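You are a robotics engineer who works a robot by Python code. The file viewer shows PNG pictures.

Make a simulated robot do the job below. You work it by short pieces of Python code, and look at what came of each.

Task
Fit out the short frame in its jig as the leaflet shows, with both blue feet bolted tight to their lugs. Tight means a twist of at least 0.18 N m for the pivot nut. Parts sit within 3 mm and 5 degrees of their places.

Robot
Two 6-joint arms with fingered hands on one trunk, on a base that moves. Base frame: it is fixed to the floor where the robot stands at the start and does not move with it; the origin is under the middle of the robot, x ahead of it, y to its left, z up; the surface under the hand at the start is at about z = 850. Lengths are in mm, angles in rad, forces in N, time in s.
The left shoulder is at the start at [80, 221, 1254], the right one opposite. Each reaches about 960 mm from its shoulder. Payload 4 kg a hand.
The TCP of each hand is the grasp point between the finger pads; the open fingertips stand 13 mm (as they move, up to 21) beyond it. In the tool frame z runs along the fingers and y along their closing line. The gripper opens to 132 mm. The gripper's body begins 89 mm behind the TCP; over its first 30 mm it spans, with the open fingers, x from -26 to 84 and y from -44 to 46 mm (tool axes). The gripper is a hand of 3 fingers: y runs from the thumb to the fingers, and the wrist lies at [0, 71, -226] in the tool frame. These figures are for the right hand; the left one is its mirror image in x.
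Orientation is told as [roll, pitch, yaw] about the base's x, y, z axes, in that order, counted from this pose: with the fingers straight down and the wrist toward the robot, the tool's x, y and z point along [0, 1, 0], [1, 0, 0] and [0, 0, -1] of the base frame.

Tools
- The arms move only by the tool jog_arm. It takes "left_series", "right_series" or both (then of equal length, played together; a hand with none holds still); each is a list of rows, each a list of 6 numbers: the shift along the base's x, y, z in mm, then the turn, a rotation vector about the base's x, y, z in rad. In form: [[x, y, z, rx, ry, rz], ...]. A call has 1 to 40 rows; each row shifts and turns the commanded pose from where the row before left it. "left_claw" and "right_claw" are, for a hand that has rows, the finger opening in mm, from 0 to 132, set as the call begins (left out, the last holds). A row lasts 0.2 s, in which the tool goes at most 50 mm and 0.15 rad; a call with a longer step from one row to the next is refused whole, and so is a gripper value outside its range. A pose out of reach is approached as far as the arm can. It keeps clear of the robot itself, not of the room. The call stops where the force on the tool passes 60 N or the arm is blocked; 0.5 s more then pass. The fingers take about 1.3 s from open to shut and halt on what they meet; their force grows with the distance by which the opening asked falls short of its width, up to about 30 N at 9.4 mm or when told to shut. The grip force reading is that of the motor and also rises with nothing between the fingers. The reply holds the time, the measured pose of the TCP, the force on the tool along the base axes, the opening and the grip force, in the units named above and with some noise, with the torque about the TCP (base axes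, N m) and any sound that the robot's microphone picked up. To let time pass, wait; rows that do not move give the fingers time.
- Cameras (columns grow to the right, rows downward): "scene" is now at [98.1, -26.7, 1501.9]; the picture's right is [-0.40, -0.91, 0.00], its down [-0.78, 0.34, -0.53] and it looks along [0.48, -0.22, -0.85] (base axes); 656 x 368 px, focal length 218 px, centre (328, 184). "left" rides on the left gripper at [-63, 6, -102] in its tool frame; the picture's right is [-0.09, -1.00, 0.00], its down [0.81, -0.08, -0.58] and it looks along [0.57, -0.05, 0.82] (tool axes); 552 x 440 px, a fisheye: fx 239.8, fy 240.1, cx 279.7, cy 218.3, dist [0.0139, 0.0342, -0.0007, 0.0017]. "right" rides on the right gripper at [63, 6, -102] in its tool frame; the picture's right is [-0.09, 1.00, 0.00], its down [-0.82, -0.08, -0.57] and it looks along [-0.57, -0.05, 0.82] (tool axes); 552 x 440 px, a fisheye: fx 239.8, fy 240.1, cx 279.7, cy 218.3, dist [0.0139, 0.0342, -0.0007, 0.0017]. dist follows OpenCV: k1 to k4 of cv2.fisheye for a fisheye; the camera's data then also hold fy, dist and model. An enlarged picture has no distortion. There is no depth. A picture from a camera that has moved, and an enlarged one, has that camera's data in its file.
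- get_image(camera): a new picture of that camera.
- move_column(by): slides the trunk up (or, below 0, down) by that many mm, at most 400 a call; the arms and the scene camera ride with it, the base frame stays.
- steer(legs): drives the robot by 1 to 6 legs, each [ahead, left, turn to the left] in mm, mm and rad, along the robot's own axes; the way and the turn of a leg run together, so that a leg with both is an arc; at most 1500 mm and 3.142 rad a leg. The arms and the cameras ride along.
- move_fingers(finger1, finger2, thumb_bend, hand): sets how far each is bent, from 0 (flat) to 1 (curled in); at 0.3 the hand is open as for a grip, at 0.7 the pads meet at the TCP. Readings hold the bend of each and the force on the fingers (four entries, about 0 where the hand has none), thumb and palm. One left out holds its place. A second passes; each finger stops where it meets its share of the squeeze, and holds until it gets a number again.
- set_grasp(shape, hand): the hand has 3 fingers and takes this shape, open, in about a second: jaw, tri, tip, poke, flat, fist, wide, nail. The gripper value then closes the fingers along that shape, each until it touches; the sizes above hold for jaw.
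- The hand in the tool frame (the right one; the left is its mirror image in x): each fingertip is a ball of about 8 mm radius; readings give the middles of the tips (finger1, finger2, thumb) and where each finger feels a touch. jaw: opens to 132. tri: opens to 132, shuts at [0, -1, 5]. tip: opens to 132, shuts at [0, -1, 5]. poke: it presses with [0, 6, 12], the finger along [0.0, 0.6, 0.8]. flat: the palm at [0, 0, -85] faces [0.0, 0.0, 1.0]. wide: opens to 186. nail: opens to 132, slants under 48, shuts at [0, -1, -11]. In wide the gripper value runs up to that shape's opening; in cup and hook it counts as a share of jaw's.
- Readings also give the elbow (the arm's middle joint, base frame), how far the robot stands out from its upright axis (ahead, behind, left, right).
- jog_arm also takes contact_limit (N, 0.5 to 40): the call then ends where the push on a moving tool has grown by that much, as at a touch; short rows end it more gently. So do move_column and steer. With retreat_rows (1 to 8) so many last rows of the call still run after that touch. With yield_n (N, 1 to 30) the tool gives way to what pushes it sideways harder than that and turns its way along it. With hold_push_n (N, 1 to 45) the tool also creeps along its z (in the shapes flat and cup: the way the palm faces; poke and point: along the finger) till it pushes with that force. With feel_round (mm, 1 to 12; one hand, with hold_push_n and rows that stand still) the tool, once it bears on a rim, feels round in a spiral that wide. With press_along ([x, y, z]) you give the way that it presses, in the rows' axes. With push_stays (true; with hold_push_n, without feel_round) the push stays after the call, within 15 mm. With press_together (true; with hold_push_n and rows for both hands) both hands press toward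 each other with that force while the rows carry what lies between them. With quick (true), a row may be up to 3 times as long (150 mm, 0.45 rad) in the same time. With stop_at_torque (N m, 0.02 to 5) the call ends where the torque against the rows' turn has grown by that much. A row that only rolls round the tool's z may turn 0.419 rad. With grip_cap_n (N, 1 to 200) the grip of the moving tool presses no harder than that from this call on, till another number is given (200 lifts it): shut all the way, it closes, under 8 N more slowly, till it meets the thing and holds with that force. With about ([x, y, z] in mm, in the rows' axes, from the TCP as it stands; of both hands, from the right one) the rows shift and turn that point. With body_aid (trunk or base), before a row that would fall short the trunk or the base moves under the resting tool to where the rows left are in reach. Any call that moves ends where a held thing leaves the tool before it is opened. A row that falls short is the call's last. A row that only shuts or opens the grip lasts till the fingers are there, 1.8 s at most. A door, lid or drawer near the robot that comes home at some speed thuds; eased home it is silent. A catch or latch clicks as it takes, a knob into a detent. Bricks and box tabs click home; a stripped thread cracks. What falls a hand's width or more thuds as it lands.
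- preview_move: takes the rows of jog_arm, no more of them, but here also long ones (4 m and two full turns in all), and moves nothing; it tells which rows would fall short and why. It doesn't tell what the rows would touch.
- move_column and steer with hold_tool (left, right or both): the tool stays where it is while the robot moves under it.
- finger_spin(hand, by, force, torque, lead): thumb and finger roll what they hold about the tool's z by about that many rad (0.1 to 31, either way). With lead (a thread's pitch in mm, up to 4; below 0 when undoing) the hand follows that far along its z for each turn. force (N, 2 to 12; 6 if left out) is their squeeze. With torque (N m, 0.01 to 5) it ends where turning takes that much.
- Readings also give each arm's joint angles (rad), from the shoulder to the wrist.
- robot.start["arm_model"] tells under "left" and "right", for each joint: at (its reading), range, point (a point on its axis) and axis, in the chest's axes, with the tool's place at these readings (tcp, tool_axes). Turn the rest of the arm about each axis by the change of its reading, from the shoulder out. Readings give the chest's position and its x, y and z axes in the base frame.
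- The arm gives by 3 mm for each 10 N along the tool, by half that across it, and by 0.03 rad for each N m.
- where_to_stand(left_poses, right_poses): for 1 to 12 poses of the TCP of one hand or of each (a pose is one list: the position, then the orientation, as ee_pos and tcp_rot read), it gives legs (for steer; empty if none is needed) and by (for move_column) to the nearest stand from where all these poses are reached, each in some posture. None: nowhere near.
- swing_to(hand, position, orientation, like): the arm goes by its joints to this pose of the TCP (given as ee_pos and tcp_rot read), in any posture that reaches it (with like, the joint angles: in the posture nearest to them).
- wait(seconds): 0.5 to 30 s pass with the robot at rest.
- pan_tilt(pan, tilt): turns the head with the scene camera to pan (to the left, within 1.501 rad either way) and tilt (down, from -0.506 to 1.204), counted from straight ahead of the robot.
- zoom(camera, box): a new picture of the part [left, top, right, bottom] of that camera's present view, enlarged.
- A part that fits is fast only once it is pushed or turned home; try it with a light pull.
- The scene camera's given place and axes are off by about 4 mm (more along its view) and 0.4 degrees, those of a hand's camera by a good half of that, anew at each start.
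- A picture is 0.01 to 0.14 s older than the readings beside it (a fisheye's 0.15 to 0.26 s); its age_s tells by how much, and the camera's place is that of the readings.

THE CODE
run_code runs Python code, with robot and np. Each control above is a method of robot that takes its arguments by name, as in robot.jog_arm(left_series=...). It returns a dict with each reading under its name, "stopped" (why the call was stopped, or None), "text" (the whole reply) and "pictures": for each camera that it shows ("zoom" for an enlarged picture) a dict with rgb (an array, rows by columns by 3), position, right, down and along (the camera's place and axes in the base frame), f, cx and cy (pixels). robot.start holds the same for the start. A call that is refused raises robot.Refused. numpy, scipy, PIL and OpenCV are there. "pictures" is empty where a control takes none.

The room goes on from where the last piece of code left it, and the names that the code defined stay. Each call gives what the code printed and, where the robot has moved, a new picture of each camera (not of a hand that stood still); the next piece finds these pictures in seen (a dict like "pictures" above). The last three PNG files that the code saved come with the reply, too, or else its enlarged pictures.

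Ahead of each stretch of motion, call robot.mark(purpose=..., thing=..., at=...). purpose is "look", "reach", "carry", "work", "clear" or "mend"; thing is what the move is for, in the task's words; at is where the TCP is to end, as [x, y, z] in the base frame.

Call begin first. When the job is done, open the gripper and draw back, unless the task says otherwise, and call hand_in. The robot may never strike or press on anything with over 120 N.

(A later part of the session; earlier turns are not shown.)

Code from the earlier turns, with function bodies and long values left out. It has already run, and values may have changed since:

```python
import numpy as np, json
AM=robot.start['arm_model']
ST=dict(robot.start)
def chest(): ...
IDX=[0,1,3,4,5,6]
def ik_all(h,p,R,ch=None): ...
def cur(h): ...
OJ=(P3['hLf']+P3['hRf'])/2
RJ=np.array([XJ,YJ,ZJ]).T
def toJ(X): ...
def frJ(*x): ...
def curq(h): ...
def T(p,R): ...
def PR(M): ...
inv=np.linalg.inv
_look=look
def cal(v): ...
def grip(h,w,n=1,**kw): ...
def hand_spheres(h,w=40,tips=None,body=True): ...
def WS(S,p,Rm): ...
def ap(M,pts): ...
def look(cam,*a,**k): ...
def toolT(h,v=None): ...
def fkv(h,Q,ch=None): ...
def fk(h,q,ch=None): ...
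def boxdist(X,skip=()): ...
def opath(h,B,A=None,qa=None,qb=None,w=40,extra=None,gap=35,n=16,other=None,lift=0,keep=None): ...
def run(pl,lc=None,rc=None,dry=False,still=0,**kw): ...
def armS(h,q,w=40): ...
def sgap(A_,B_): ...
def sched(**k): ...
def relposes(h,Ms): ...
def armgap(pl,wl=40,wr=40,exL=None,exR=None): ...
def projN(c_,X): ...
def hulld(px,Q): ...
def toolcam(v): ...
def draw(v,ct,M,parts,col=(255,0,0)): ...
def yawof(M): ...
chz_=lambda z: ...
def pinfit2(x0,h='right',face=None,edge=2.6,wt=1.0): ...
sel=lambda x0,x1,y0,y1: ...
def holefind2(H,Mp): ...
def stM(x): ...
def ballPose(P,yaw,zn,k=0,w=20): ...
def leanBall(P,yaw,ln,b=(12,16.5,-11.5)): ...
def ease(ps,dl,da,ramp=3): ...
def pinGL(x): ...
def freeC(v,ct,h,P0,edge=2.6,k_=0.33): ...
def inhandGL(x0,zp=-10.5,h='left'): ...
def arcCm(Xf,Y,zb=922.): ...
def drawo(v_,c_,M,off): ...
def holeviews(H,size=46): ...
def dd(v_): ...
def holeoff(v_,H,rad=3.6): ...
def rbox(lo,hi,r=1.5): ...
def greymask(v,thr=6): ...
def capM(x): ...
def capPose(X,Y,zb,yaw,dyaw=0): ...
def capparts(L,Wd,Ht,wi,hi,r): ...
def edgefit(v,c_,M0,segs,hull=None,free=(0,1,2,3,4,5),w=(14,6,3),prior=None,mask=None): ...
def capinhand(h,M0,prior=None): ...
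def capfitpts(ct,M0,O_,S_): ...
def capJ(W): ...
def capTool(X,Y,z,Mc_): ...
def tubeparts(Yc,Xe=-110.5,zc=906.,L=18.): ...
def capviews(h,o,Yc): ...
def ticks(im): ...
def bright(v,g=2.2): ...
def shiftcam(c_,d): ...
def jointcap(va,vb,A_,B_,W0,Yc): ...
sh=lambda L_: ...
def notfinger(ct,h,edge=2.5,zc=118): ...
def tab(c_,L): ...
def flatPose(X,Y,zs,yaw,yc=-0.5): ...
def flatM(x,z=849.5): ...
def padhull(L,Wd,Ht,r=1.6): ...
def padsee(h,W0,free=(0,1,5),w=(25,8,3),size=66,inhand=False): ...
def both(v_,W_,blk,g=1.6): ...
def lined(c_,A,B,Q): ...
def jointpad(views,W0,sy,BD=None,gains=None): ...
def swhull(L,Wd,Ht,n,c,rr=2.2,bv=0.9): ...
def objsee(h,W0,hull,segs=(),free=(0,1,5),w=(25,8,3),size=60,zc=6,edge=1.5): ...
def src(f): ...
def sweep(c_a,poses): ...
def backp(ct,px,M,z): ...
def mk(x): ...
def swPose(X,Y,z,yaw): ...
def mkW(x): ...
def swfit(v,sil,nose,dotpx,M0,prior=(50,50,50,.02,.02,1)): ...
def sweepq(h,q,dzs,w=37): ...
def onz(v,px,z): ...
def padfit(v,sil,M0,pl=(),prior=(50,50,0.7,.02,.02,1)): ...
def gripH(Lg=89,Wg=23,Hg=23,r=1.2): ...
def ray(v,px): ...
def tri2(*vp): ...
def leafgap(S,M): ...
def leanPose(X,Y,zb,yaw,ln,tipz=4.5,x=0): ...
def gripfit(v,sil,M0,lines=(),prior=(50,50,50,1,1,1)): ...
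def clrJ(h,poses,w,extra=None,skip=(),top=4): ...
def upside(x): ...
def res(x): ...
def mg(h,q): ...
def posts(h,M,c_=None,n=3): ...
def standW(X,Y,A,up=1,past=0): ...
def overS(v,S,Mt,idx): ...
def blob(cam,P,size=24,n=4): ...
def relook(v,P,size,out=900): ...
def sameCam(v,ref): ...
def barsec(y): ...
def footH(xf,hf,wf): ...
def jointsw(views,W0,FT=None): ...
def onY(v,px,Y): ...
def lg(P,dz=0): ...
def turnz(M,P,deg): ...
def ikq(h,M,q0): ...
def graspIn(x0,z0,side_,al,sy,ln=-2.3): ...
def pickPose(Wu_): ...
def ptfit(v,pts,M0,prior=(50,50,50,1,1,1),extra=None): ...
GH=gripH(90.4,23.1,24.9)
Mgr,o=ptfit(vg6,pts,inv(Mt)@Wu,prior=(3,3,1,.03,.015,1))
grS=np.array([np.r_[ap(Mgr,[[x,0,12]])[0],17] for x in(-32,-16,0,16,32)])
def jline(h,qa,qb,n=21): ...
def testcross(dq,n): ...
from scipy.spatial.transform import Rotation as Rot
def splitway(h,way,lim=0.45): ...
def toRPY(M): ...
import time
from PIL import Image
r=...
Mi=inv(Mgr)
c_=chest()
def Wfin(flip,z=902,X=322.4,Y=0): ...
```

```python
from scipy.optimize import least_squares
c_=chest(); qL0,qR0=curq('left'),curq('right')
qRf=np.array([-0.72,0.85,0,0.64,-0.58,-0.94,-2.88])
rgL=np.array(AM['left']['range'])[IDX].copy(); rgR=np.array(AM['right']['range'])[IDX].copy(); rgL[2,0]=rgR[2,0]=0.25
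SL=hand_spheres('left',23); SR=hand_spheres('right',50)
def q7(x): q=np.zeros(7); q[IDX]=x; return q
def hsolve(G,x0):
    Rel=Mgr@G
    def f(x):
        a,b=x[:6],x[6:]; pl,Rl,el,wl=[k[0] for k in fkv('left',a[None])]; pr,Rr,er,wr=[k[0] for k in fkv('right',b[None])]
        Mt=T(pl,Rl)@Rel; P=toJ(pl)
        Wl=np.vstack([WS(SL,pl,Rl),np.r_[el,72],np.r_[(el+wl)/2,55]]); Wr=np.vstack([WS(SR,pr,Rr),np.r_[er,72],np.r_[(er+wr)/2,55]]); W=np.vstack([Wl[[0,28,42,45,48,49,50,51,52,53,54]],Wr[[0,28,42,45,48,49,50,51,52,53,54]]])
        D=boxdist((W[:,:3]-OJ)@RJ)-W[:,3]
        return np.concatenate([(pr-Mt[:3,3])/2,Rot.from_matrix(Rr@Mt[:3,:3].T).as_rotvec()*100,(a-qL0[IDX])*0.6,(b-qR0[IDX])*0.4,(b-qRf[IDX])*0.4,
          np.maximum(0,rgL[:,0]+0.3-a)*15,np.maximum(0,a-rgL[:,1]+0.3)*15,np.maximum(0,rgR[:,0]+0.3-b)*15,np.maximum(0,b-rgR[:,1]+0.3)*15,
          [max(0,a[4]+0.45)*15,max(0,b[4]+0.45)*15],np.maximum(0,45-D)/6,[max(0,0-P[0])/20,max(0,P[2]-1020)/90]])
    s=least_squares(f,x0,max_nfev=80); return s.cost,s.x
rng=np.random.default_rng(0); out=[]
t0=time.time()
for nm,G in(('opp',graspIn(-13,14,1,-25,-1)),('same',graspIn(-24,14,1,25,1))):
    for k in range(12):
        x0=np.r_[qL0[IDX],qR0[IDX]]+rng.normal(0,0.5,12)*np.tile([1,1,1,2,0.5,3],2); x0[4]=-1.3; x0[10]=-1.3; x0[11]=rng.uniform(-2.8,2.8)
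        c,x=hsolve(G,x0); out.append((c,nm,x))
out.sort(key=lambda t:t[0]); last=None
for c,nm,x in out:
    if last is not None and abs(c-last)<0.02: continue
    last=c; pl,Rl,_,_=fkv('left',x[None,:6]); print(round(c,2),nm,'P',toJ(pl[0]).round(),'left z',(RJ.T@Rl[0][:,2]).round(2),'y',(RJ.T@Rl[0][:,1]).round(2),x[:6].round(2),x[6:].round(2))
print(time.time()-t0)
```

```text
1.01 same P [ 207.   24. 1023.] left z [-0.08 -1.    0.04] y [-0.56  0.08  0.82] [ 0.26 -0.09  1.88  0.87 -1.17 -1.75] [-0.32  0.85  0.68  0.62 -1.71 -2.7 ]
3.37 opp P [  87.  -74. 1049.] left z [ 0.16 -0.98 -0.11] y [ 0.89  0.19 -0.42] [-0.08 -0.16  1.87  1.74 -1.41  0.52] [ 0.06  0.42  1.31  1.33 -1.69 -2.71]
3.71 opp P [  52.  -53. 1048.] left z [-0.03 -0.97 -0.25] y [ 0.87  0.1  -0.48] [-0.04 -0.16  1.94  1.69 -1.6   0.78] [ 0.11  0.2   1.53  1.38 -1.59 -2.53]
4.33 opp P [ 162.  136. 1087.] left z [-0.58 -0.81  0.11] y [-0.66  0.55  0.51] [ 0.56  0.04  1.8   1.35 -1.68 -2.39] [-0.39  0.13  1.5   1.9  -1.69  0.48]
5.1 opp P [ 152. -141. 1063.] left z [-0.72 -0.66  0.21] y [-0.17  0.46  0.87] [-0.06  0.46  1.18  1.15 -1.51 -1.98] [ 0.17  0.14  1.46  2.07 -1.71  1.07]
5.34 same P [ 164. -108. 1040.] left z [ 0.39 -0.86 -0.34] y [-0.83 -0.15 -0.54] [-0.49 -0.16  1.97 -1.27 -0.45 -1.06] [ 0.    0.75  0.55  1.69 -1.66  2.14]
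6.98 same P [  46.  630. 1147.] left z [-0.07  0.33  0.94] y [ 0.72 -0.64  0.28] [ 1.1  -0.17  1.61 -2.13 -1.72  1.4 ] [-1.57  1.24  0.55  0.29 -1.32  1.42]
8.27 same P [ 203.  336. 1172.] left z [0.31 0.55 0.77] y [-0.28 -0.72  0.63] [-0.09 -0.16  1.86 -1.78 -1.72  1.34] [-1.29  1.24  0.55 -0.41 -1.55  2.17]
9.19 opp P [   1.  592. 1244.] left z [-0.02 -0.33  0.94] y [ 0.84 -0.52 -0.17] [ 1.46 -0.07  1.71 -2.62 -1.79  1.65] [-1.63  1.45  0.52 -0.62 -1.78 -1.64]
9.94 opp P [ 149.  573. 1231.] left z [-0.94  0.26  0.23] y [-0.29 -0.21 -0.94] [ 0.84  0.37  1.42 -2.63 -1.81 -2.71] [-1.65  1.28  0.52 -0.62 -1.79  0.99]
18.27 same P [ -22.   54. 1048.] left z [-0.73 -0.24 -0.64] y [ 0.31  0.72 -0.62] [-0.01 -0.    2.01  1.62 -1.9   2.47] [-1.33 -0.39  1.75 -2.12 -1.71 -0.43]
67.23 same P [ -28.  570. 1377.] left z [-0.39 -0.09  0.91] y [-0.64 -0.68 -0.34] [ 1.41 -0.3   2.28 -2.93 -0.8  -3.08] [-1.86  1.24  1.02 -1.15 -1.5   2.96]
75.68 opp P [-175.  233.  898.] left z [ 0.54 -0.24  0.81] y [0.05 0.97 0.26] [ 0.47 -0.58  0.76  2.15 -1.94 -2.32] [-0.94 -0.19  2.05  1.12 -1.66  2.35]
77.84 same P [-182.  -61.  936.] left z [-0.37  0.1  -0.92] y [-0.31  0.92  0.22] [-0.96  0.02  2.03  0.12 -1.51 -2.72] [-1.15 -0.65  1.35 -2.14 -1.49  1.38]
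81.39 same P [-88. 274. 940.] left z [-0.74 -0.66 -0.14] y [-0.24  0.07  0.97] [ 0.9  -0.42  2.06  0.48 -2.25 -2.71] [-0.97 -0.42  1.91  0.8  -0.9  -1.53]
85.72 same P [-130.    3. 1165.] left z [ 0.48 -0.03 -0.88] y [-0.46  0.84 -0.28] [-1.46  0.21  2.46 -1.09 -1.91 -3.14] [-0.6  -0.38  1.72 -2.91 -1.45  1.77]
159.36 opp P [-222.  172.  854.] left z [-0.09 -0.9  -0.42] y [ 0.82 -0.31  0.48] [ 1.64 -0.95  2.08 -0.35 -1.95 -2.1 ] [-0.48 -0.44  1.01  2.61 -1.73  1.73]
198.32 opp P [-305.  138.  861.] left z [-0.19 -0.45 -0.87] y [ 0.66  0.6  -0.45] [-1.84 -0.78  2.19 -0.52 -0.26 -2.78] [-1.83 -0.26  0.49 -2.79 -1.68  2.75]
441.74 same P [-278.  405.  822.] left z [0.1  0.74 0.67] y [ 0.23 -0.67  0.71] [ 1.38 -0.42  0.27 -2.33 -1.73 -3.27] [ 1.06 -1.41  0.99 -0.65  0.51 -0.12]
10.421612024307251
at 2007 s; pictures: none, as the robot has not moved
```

```python
Sx=hand_spheres('right',23.1)
for al in(20,25,30):
  for z0,ln in((15,-1),(15,2),(16,4),(17,8),(17,12)):
    G=graspIn(-23,z0,1,al,1,ln); M=Wfin(1)@G; q,m=ikq('right',M,qRf)
    tp=ap(G,np.array([[12,19.5,4.7],[-12,19.5,4.7],[0,-19.5,4.3]]))[:,[0,2]].round(1).tolist()
    print(al,z0,ln,'margin',m,q[IDX].round(2),'leaf seated',leafgap(Sx,M),'+7',leafgap(Sx,Wfin(1,909)@G),tp)
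```

```text
20 15 -1 margin 0.03 [-0.68  0.79  0.78 -0.45 -0.94 -2.97] leaf seated (-4.6, 35) +7 (-1.0, 34) [[-34.2, 19.3], [-11.6, 11.1], [-23.0, 15.0]]
20 15 2 margin 0.02 [-0.68  0.73  0.87 -0.45 -0.92 -2.98] leaf seated (-2.2, 35) +7 (1.1, 34) [[-34.5, 18.4], [-12.0, 10.2], [-22.7, 15.9]]
20 16 4 margin 0.01 [-0.68  0.7   0.92 -0.45 -0.91 -2.99] leaf seated (-0.0, 35) +7 (3.0, 34) [[-34.8, 18.7], [-12.2, 10.5], [-22.4, 17.5]]
20 17 8 margin 0.0 [-0.68  0.64  1.01 -0.45 -0.86 -3.  ] leaf seated (3.2, 34) +7 (5.7, 33) [[-35.3, 18.4], [-12.7, 10.2], [-22.0, 19.8]]
20 17 12 margin 0.0 [-0.68  0.59  1.08 -0.46 -0.81 -3.  ] leaf seated (6.0, 34) +7 (8.1, 33) [[-35.7, 17.1], [-13.2, 8.9], [-21.5, 21.0]]
25 15 -1 margin 0.08 [-0.7   0.81  0.72 -0.57 -0.93 -2.92] leaf seated (-5.2, 36) +7 (-1.5, 35) [[-33.8, 20.3], [-12.0, 10.2], [-23.0, 15.0]]
25 15 2 margin 0.06 [-0.71  0.75  0.82 -0.57 -0.92 -2.94] leaf seated (-2.8, 35) +7 (0.6, 34) [[-34.2, 19.4], [-12.5, 9.2], [-22.6, 15.9]]
25 16 4 margin 0.05 [-0.71  0.71  0.87 -0.56 -0.9  -2.95] leaf seated (-0.7, 35) +7 (2.5, 34) [[-34.5, 19.7], [-12.8, 9.6], [-22.3, 17.5]]
25 17 8 margin 0.04 [-0.71  0.65  0.97 -0.57 -0.86 -2.96] leaf seated (2.9, 34) +7 (5.5, 33) [[-35.1, 19.5], [-13.3, 9.3], [-21.7, 19.7]]
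25 17 12 margin 0.03 [-0.7   0.6   1.04 -0.57 -0.81 -2.97] leaf seated (5.6, 34) +7 (7.8, 33) [[-35.7, 18.3], [-13.9, 8.1], [-21.2, 20.9]]
30 15 -1 margin 0.14 [-0.73  0.84  0.63 -0.69 -0.92 -2.86] leaf seated (-6.0, 38) +7 (-2.2, 38) [[-33.3, 21.2], [-12.5, 9.2], [-23.0, 15.0]]
30 15 2 margin 0.12 [-0.73  0.77  0.75 -0.68 -0.91 -2.89] leaf seated (-3.3, 36) +7 (0.1, 34) [[-33.8, 20.3], [-13.0, 8.3], [-22.5, 15.8]]
30 16 4 margin 0.1 [-0.73  0.73  0.81 -0.68 -0.9  -2.9 ] leaf seated (-1.4, 35) +7 (1.9, 34) [[-34.1, 20.7], [-13.3, 8.7], [-22.2, 17.4]]
30 17 8 margin 0.08 [-0.73  0.67  0.92 -0.68 -0.86 -2.92] leaf seated (2.3, 35) +7 (5.2, 34) [[-34.8, 20.5], [-14.0, 8.5], [-21.5, 19.6]]
30 17 12 margin 0.07 [-0.73  0.61  1.   -0.69 -0.81 -2.93] leaf seated (5.3, 34) +7 (7.4, 33) [[-35.5, 19.4], [-14.7, 7.4], [-20.9, 20.7]]
at 2007 s; pictures: none, as the robot has not moved
```

```python
GR=graspIn(-23,15.3,1,27,1,2)
cst,x=hsolve(GR,np.r_[0.26,-0.09,1.88,0.87,-1.17,-1.75,-0.32,0.85,0.68,0.62,-1.71,-2.7])
qLh,qRh=q7(x[:6]),q7(x[6:]); pl_,Rl_,_=fk('left',qLh); MLh=T(pl_,Rl_); MRh=MLh@Mgr@GR
MRp=MRh@T([0,0,-55],np.eye(3))
print(cst,toJ(pl_).round(),x.round(2),ikq('right',MRh,qRh),ikq('right',MRp,qRh))
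wl=opath('left',PR(MLh),qb=qLh,w=23,extra=grS,gap=55,lift=30)
wr=opath('right',PR(MRp),qb=qRh,w=50,gap=50)
clrJ('left',wl,23,grS); clrJ('right',wr,50)
print([toJ(p).round().tolist() for p,_ in wl[::10]]); print([toJ(p).round().tolist() for p,_ in wr[::10]])
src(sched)
```

```text
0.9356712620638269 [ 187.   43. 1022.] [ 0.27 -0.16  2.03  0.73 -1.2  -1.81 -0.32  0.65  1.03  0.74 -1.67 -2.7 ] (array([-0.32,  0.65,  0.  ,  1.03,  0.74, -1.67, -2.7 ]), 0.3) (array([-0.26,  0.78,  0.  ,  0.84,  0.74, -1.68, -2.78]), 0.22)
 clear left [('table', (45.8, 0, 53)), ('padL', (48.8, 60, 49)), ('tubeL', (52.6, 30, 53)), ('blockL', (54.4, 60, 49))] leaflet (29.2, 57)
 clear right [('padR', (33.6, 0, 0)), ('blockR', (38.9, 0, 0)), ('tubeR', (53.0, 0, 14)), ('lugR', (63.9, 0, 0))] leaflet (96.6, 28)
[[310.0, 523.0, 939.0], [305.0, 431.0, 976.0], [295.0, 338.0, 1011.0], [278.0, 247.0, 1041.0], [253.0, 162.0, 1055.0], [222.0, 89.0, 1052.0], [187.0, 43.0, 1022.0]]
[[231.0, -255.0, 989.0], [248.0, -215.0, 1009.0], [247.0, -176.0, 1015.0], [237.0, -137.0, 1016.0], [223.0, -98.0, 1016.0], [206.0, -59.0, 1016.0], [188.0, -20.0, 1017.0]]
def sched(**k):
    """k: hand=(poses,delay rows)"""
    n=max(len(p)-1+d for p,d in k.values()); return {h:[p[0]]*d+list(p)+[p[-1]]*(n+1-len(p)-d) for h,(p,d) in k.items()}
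at 2007 s; pictures: none, as the robot has not moved
```

```python
el=ease(wl,32,0.10,3); er=ease(wr,24,0.10,3)
nl,nr=len(el)-1,len(er)-1; print(nl,nr)
pl=sched(left=(el,0),right=(er,max(0,nl-nr-1)))
print(armgap(pl,23,50,exL=grS))
if run(pl,dry=True):
    robot.mark(purpose='mend',thing='blue grip (turn it over by passing it to the right hand)',at=MLh[:3,3].round().tolist())
    r=run(pl,rc=50,still=2)
    print(r['left_fingertips'],r['left_finger forces'])
```

```text
24 16
[292, 292, 291, 291, 291, 292, 293, 294, 296, 297, 299, 302, 304, 305, 284, 246, 209, 171, 135, 102, 72, 51, 38, 34, 33]
 left: 24 rows, ik err 0.0000, margins [1.08 0.14 0.2  1.93 0.81 1.06], end q [ 0.27 -0.16  0.    2.03  0.73 -1.2  -1.81], elbow zmin 1036
 right: 24 rows, ik err 0.0000, margins [1.61 1.06 0.81 2.13 0.33 0.18], end q [-0.26  0.78  0.    0.84  0.74 -1.68 -2.78], elbow zmin 1125
every row is in reach
 left: 24 rows, ik err 0.0000, margins [1.08 0.14 0.2  1.93 0.81 1.06], end q [ 0.27 -0.16  0.    2.03  0.73 -1.2  -1.81], elbow zmin 1036
 right: 24 rows, ik err 0.0000, margins [1.61 1.06 0.81 2.13 0.33 0.18], end q [-0.26  0.78  0.    0.84  0.74 -1.68 -2.78], elbow zmin 1125
t=2012.3 stop=None
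 left J[186.6, 44.3, 1022.1] F(J)[-0.2, 0.8, -0.5] T(J)[-0.0, 0.03, 0.0] w 16.2 gf 9.9 q [0.28, -0.17, 2.04, 0.73, -1.2, -1.81]
 right J[187.2, -19.8, 1017.7] F(J)[-0.3, 0.4, 0.4] T(J)[-0.01, 0.03, -0.02] w 50.3 gf 0.1 q [-0.26, 0.77, 0.88, 0.73, -1.69, -2.76]
  >> stops so far: 1
  left J [ 186.6   44.3 1022.1]  miss(J) [-0.6  0.9  0.3] rot miss [-3. -1.  7.]
  right J [ 187.2  -19.8 1017.7]  miss(J) [-0.5  0.2  0.9] rot miss [-9.  5. -3.]
[[-11.9, 17.5, 4.6], [11.9, 17.6, 5.9], [0.2, -18.2, 5.0]] [5.8, 5.0, 0.0, 0.0, 10.8, 0.0]
at 2012 s; pictures: scene, right, left
```

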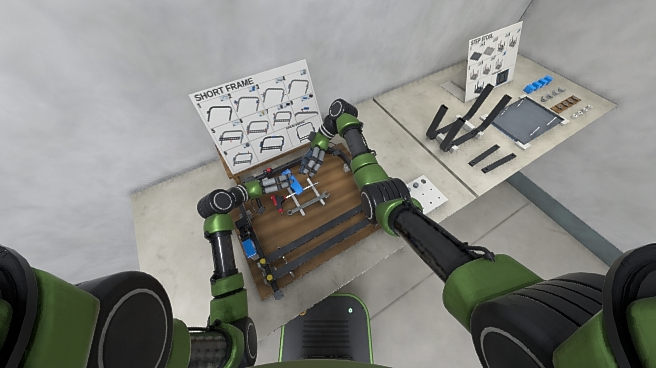

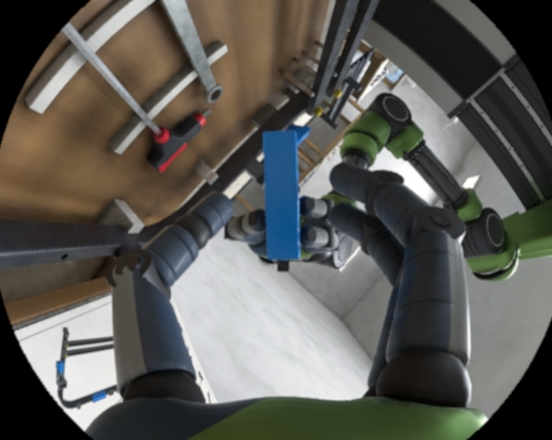

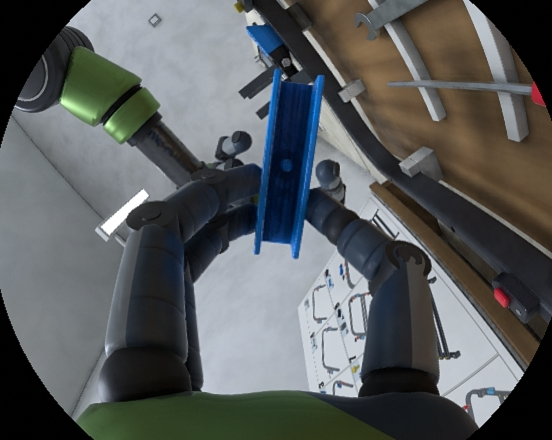

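```python
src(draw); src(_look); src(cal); print(GH.round(1))
ML=toolT('left'); Wp=ML@Mgr; Pc=ap(Wp,np.array([[0,0,12.]]))[0]
vR=look('right',Pc,130,900); vL=look('left',Pc,130,900); vS=look('scene',Pc,200,900)
```

```text
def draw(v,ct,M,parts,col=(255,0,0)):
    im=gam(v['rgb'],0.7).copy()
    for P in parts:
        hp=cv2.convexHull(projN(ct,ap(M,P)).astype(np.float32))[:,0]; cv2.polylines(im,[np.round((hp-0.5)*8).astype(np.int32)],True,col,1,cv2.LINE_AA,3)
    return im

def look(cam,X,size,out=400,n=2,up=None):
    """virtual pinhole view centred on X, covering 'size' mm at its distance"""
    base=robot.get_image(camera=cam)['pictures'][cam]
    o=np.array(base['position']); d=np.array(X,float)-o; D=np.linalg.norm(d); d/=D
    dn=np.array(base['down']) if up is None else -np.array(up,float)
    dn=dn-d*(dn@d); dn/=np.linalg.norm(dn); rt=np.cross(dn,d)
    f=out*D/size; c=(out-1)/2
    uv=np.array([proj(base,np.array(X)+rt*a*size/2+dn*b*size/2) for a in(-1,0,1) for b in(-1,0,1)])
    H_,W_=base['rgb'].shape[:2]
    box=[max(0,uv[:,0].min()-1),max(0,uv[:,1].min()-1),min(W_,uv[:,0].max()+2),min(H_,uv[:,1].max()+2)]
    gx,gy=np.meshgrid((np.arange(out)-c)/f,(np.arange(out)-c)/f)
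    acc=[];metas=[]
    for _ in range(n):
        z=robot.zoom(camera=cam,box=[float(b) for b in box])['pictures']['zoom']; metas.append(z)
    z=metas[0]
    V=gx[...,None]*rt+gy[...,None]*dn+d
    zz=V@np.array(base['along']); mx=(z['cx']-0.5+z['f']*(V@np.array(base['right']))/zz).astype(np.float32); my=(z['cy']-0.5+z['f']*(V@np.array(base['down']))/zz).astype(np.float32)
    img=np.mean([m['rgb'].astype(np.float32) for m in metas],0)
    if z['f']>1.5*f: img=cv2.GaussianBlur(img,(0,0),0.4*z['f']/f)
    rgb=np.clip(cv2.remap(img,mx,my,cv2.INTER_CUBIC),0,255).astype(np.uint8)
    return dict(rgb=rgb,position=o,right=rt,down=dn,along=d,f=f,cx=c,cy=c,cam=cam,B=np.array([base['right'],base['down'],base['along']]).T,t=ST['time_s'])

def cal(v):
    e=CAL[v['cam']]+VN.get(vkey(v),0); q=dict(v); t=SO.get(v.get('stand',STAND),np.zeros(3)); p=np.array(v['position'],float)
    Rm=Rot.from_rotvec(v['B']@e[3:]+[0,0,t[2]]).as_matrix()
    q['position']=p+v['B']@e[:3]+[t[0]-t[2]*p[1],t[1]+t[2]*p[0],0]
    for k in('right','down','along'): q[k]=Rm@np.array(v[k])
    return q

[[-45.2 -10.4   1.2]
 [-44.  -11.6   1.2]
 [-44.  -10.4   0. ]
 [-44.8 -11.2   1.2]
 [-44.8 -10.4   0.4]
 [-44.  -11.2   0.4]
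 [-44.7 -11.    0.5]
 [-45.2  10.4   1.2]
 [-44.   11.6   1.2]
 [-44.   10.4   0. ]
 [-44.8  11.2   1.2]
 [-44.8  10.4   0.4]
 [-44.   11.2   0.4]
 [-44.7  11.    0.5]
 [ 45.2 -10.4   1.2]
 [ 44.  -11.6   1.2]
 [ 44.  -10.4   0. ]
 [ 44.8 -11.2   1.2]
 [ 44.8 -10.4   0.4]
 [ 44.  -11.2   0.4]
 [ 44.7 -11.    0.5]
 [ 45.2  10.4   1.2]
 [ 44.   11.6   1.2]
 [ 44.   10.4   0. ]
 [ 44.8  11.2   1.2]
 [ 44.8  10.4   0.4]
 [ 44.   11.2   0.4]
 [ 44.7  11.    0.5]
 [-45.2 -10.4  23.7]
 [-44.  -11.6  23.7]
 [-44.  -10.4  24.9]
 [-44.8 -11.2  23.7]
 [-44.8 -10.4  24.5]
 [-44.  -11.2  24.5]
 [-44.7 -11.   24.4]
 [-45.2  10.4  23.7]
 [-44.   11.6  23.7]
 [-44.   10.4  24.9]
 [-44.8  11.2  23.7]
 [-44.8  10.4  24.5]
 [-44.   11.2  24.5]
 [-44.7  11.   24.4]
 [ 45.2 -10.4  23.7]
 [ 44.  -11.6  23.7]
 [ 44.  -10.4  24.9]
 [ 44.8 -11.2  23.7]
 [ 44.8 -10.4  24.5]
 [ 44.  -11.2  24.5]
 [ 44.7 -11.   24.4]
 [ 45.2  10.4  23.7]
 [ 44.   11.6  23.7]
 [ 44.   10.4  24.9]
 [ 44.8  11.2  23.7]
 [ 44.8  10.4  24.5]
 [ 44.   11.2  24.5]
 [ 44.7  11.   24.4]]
at 2012 s; pictures: 6572_zoom.png, 6574_zoom.png, 6575_zoom.png
```

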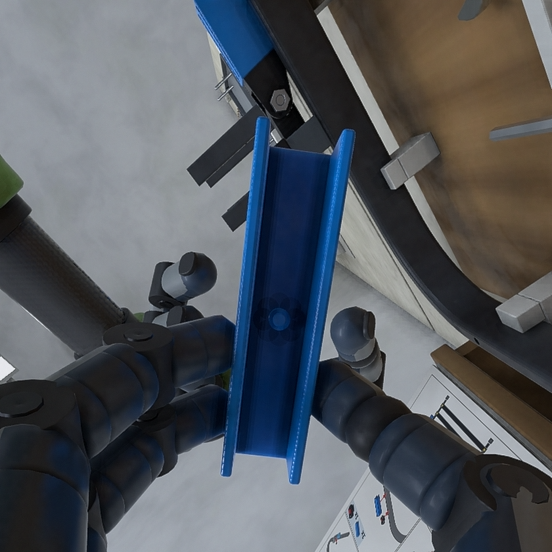

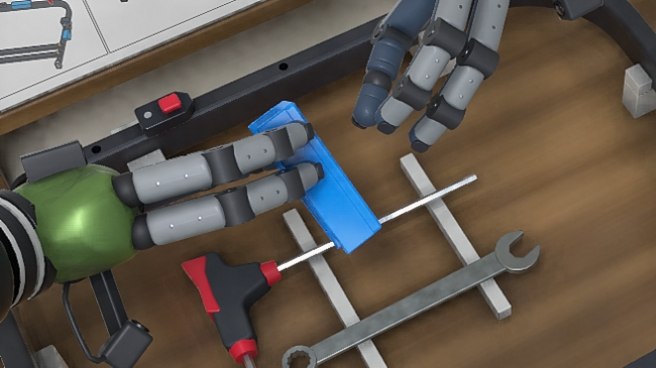

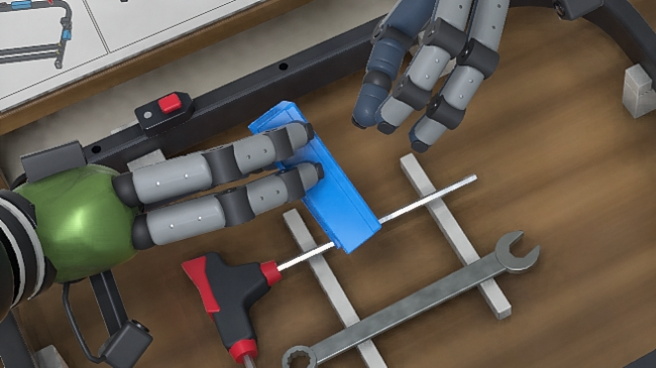

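```python
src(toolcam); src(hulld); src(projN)
ML=toolT('left',vL); MR=toolT('right',vR)
PEG=np.array([[2.9*np.cos(a),2.9*np.sin(a),z] for a in np.linspace(0,2*np.pi,16) for z in(12,20)])
WA=GH[GH[:,1]<0].copy(); WA=np.vstack([WA,WA*[1,0,1]+[0,-8.4,0]]); WB=WA*[1,-1,1]
a=draw(vL,toolcam(vL),Mgr,[GH,PEG]); b=draw(vR,toolcam(vR),inv(MR)@ML@Mgr,[GH]); c=draw(vS,cal(vS),ML@Mgr,[GH])
Image.fromarray(np.hstack([a,b])).save('a.png'); Image.fromarray(c).save('b.png')
```

```text
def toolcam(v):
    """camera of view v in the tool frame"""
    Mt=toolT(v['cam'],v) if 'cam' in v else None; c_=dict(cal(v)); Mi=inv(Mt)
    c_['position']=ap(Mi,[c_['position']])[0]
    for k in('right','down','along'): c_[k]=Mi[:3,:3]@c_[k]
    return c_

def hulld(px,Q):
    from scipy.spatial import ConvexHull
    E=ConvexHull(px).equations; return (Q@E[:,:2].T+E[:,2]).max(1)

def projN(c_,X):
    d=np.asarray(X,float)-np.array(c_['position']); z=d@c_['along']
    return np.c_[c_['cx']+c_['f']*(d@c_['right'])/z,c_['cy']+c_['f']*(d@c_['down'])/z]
at 2012 s; pictures: a.png, b.png
```

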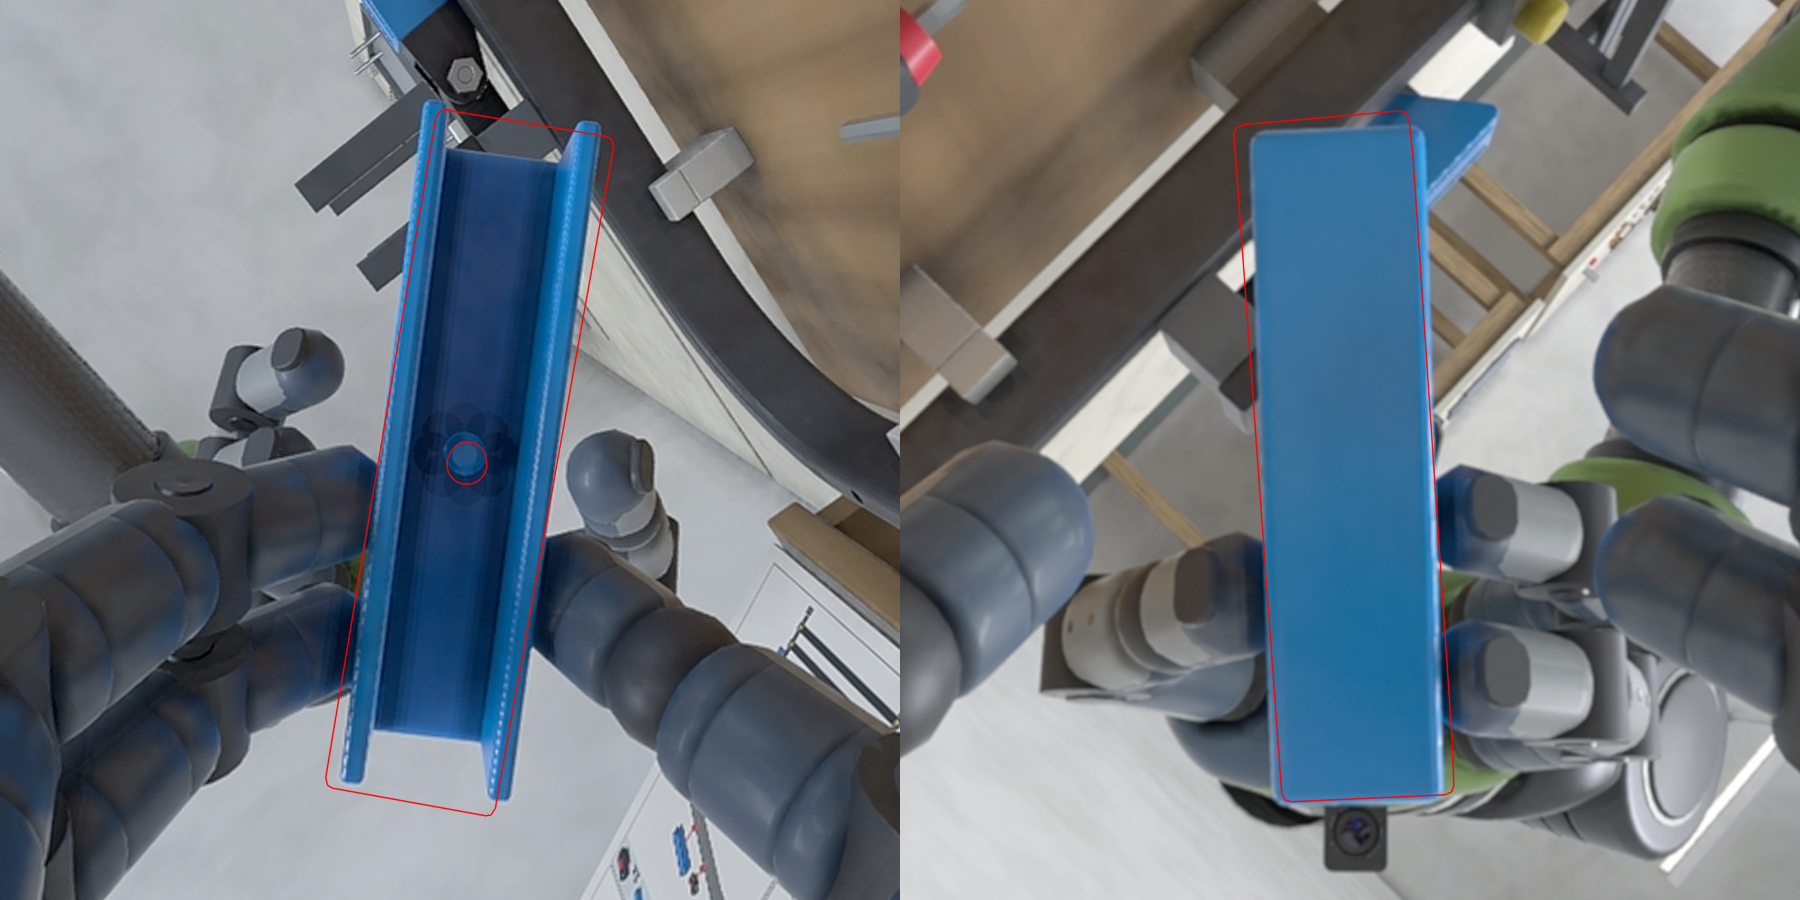

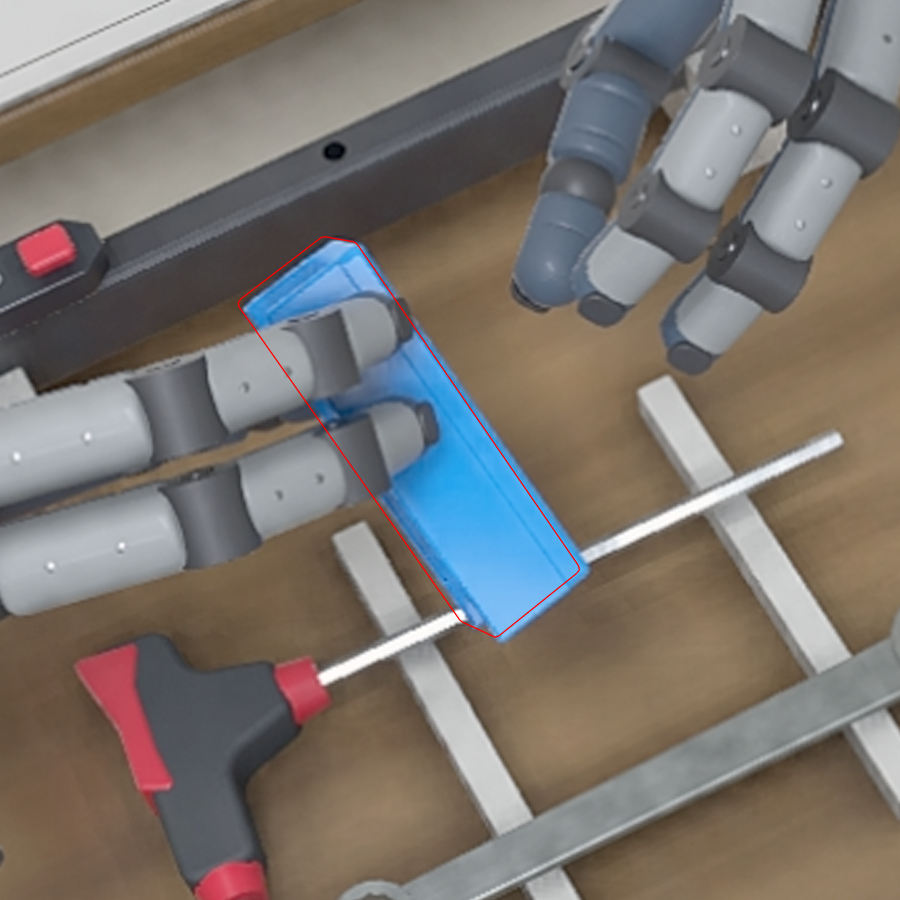

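```python
silL=[(433,99.5),(423,112),(404,270),(388,400),(348,715),(341.5,772),(500,800.5),(511,785),(528,655),(556,450),(575,315),(590,210),(601,132),(590,121)]
silR=[(351,145),(354,250),(362,480),(372,760),(374,790),(390,804),(520,802),(543,785),(538,570),(533,380),(528,240),(524,140),(510,127),(440,128),(370,130)]
ctL,ctR=toolcam(vL),toolcam(vR); Rel0=inv(MR)@ML
def mk2(x):
    M=Mgr@T(x[:3],Rot.from_rotvec(x[3:6]).as_matrix()); return M,T(x[6:9],np.eye(3))@Rel0@M
def res2(x):
    A,B=mk2(x)
    return np.concatenate([hulld(projN(ctL,ap(A,GH)),np.array(silL,float)),hulld(projN(ctR,ap(B,GH)),np.array(silR,float)),(projN(ctL,ap(A,[[0,0,12.]]))[0]-[466,456]),
        lined(ctL,*ap(A,[[-45.2,-8,20],[-45.2,8,20]]),[(455,150),(550,162)]),lined(ctL,*ap(A,[[45.2,-8,20],[45.2,8,20]]),[(385,731),(470,741)]),x[6:9]/0.7,x[:6]/[20,20,20,.3,.3,.3]])
s=least_squares(res2,np.zeros(9),loss='soft_l1',f_scale=1.5,x_scale=[1,1,1,.03,.03,.03,1,1,1]); A,B=mk2(s.x)
print(s.x[:3].round(2),np.degrees(s.x[3:6]).round(1),s.x[6:].round(2),'rms',np.sqrt(np.mean(s.fun**2)).round(2)); print(s.fun.round(1))
print('left tips in part',ap(inv(A),np.array(ST['left_fingertips'])).round(1).tolist())
a=draw(vL,ctL,A,[GH,PEG]); b=draw(vR,ctR,B,[GH]); Image.fromarray(np.hstack([a,b])).save('a.png')
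```

```text
[-1.65  0.02  0.82] [-1.8  0.5 -2.3] [-3.41 -0.38  0.85] rms 1.14
[ 1.7  0.6 -0.5 -1.1 -1.2 -1.4  0.3 -0.3 -1.1 -1.2 -0.7 -0.1  0.5  0.9 -0.2  0.4  0.3 -0.2 -1.1 -0.2 -0.1 -0.4  0.5  0.8 -0.3 -1.6 -1.8 -0.   0.8  0.1 -2.9
 -1.2 -0.5 -0.2  0.7 -4.9 -0.5  1.2 -0.1  0.   0.  -0.1  0.  -0.1]
left tips in part [[8.5, 17.6, 5.7], [30.6, 17.2, 14.8], [18.4, -18.3, 11.5]]
at 2012 s; pictures: a.png
```

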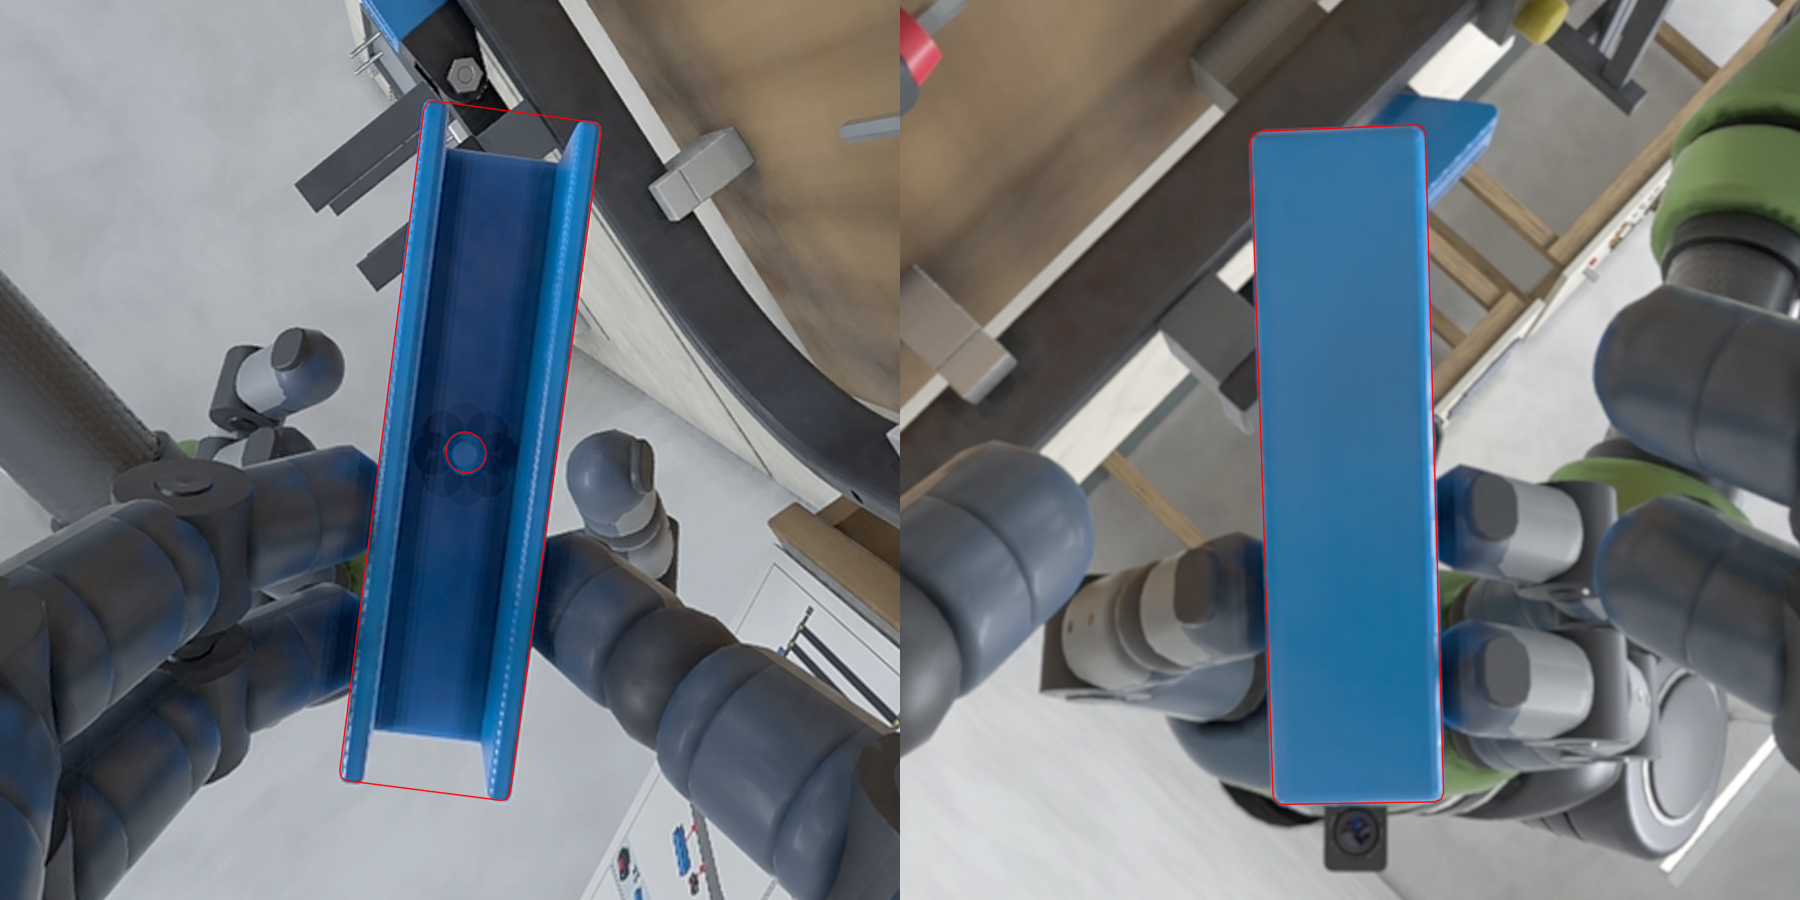

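```python
Mgr=A.copy(); GR=graspIn(-22,15,1,27,1,2)
Wp=MR@B; Mt=Wp@GR
d=inv(MR)@Mt; print('to go in tool',d[:3,3].round(1),np.degrees(Rot.from_matrix(d[:3,:3]).as_rotvec()).round(1))
Mmid=Mt@T([0,0,-24],np.eye(3))
ps=ease(relposes('right',[Mmid,Mt]),11,0.03,2)
SA=WS(hand_spheres('left',20),*PR(ML)); print('hand gap',[round(float(sgap(WS(hand_spheres('right',w),*PR(Mt)),SA)),1) for w in(38,21)])
robot.mark(purpose='reach',thing='blue grip (take it from the left hand)',at=Mt[:3,3].round().tolist())
r=run({'right':ps},rc=38,still=2)
```

```text
to go in tool [-3.3  0.6 56.2] [0.1 0.8 2.2]
hand gap [3.2, -0.1]
 right: 8 rows, ik err 0.0000, margins [1.53 1.11 0.83 2.14 0.31 0.24], end q [-0.33  0.65  0.    1.04  0.7  -1.69 -2.66], elbow zmin 1137
t=2014.4 stop=None
 right J[162.7, 24.5, 997.1] F(J)[-0.1, 0.1, -0.5] T(J)[-0.04, 0.04, -0.01] w 36.9 gf 0.1 q [-0.33, 0.64, 1.06, 0.71, -1.7, -2.66]
  >> stops so far: 1
  right J [162.7  24.5 997.1]  miss(J) [ 0.2 -2.  -0.1] rot miss [ 7. -3. -2.]
at 2014 s; pictures: scene, right
```

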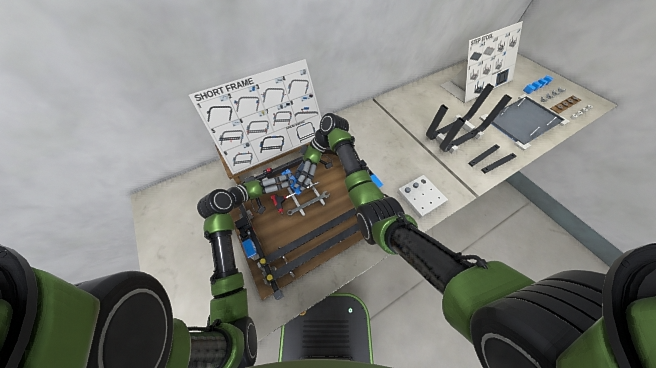

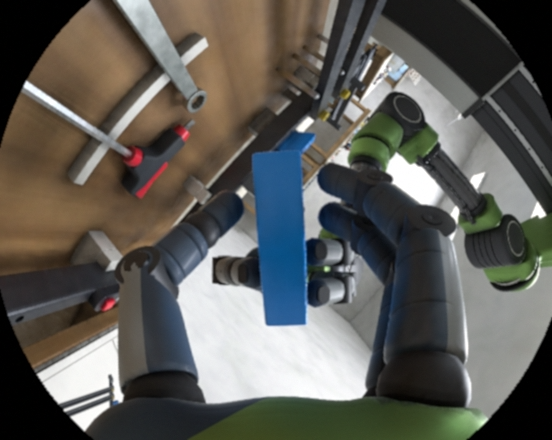

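```python
ML=toolT('left'); Wp=ML@Mgr; Pc=ap(Wp,np.array([[0,0,12.]]))[0]
vR=look('right',Pc,130,900); vL=look('left',Pc,130,900); vS=look('scene',Pc,140,900)
ML=toolT('left',vL); MR=toolT('right',vR); Bn=T(s.x[6:9],np.eye(3))@inv(MR)@ML@Mgr
a=draw(vL,toolcam(vL),Mgr,[GH,PEG]); b=draw(vR,toolcam(vR),Bn,[GH]); c=draw(vS,cal(vS),ML@Mgr,[GH])
Image.fromarray(np.hstack([a,b])).save('a.png'); Image.fromarray(c).save('b.png')
print('right tips in part',ap(inv(Bn),np.array(ST['right_fingertips'])).round(1).tolist())
```

```text
right tips in part [[-33.6, 27.2, 20.6], [-13.1, 27.6, 8.5], [-21.8, -26.6, 17.4]]
at 2014 s; pictures: a.png, b.png
```

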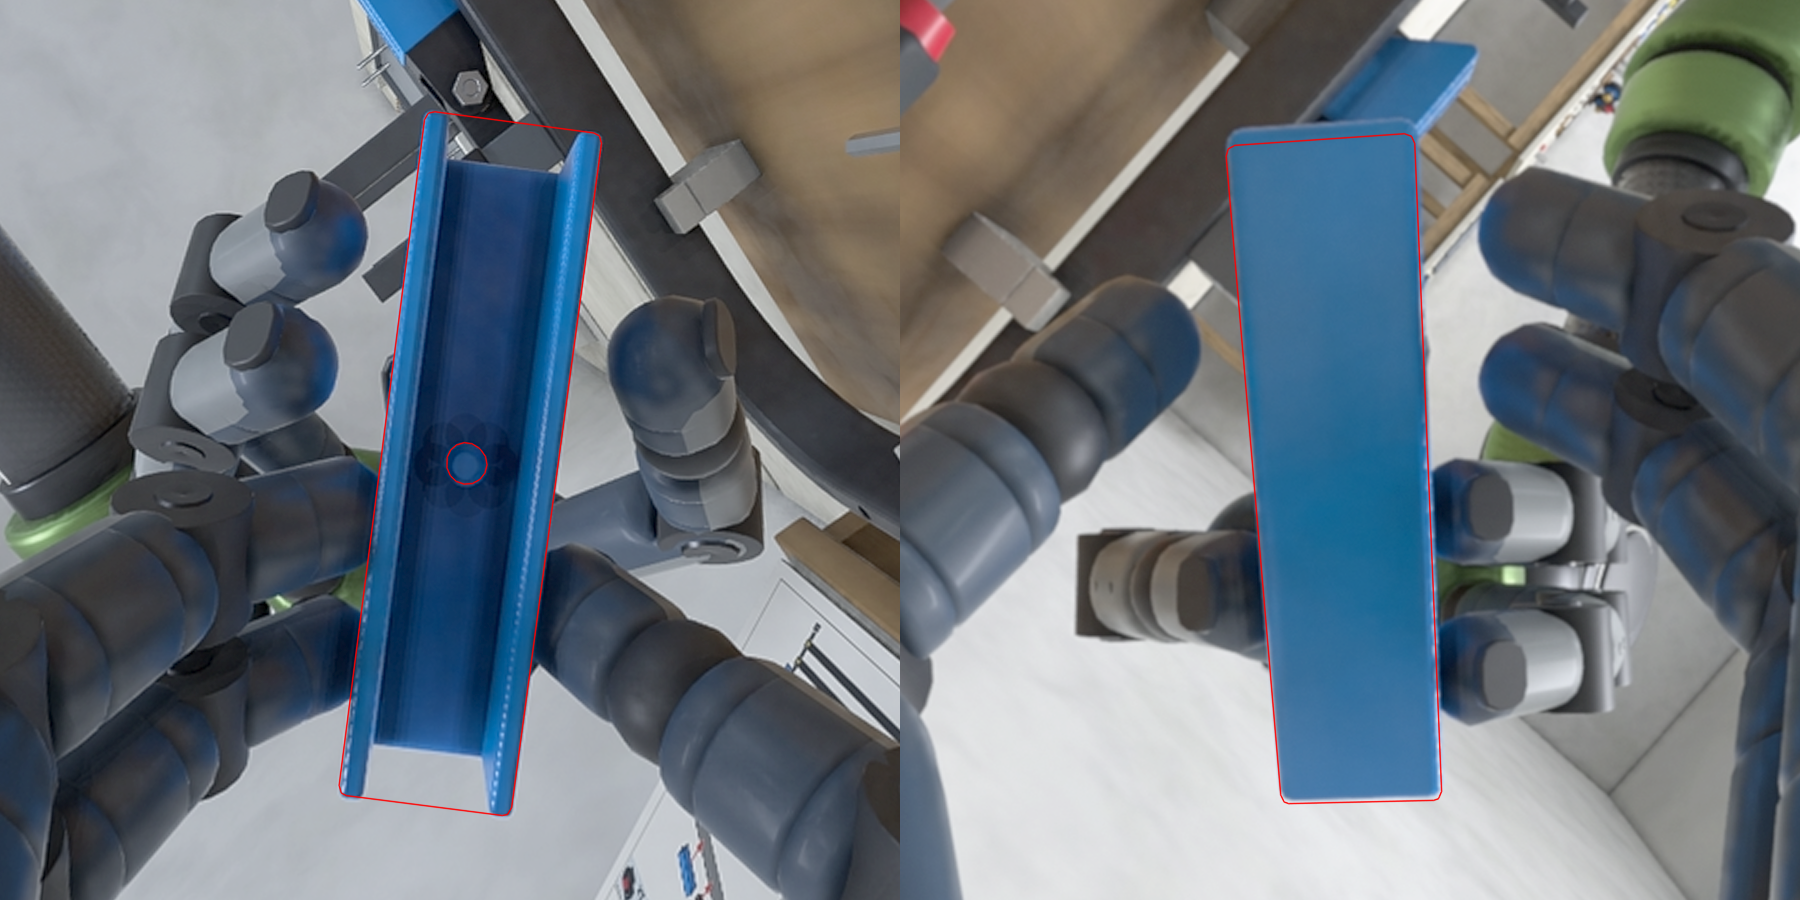

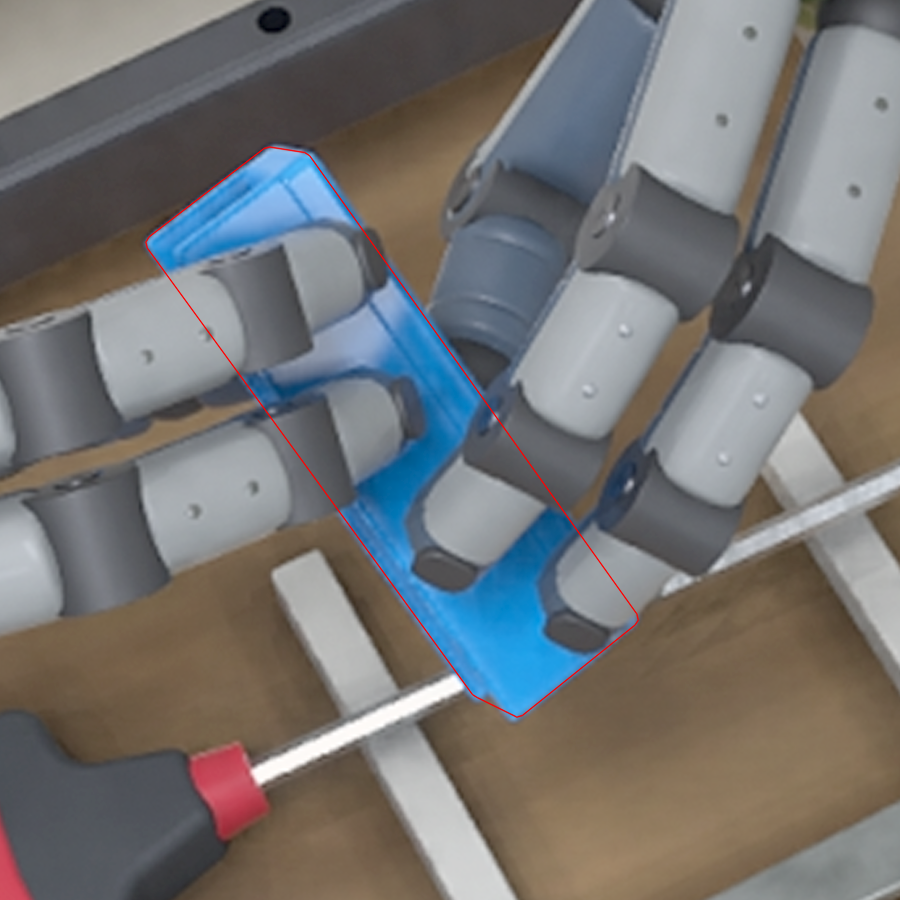

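```python
robot.mark(purpose='reach',thing='blue grip (close on it)',at=np.round(cur('right')[0]).tolist())
r=grip('right',0,3,grip_cap_n=10)
print(r['left_fingertips'],r['left_finger forces'],r['left_contact_force'],r['right_touch'])
ML=toolT('left'); Wp=ML@Mgr; Pc=ap(Wp,np.array([[0,0,12.]]))[0]
vR=look('right',Pc,130,900); vL=look('left',Pc,130,900); vS=look('scene',Pc,140,900)
ML=toolT('left',vL); MR=toolT('right',vR); Bn=T(s.x[6:9],np.eye(3))@inv(MR)@ML@Mgr
a=draw(vL,toolcam(vL),Mgr,[GH,PEG]); b=draw(vR,toolcam(vR),Bn,[GH]); c=draw(vS,cal(vS),ML@Mgr,[GH])
Image.fromarray(np.hstack([a,b])).save('a.png'); Image.fromarray(c).save('b.png')
print('right tips in part',ap(inv(Bn),np.array(ST['right_fingertips'])).round(1).tolist())
```

```text
t=2016.2 stop=None
 right J[162.5, 24.6, 997.0] F(J)[0.6, 0.6, 0.0] T(J)[-0.01, -0.0, 0.01] w 19.0 gf 9.4 q [-0.33, 0.64, 1.06, 0.71, -1.7, -2.66]
  >> stops so far: 1
  tips [[12.4, 18.4, 5.7], [-12.0, 17.1, 6.4], [-0.5, -18.3, 3.8]] forces [4.5, 5.3, 0.0, 0.0, 9.8, 0.0]
[[-11.9, 17.5, 4.6], [11.9, 17.6, 5.9], [0.2, -18.2, 5.0]] [5.7, 5.0, 0.0, 0.0, 10.8, 0.0] [-0.3, 0.3, 0.1] [[12.2, 11.9, 4.7], [-11.0, 11.0, 5.5], [0.1, -11.1, 4.1]]
right tips in part [[-34.6, 18.8, 20.2], [-13.1, 17.6, 8.7], [-21.5, -17.7, 17.0]]
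at 2016 s; pictures: scene, right, a.png, b.png
```

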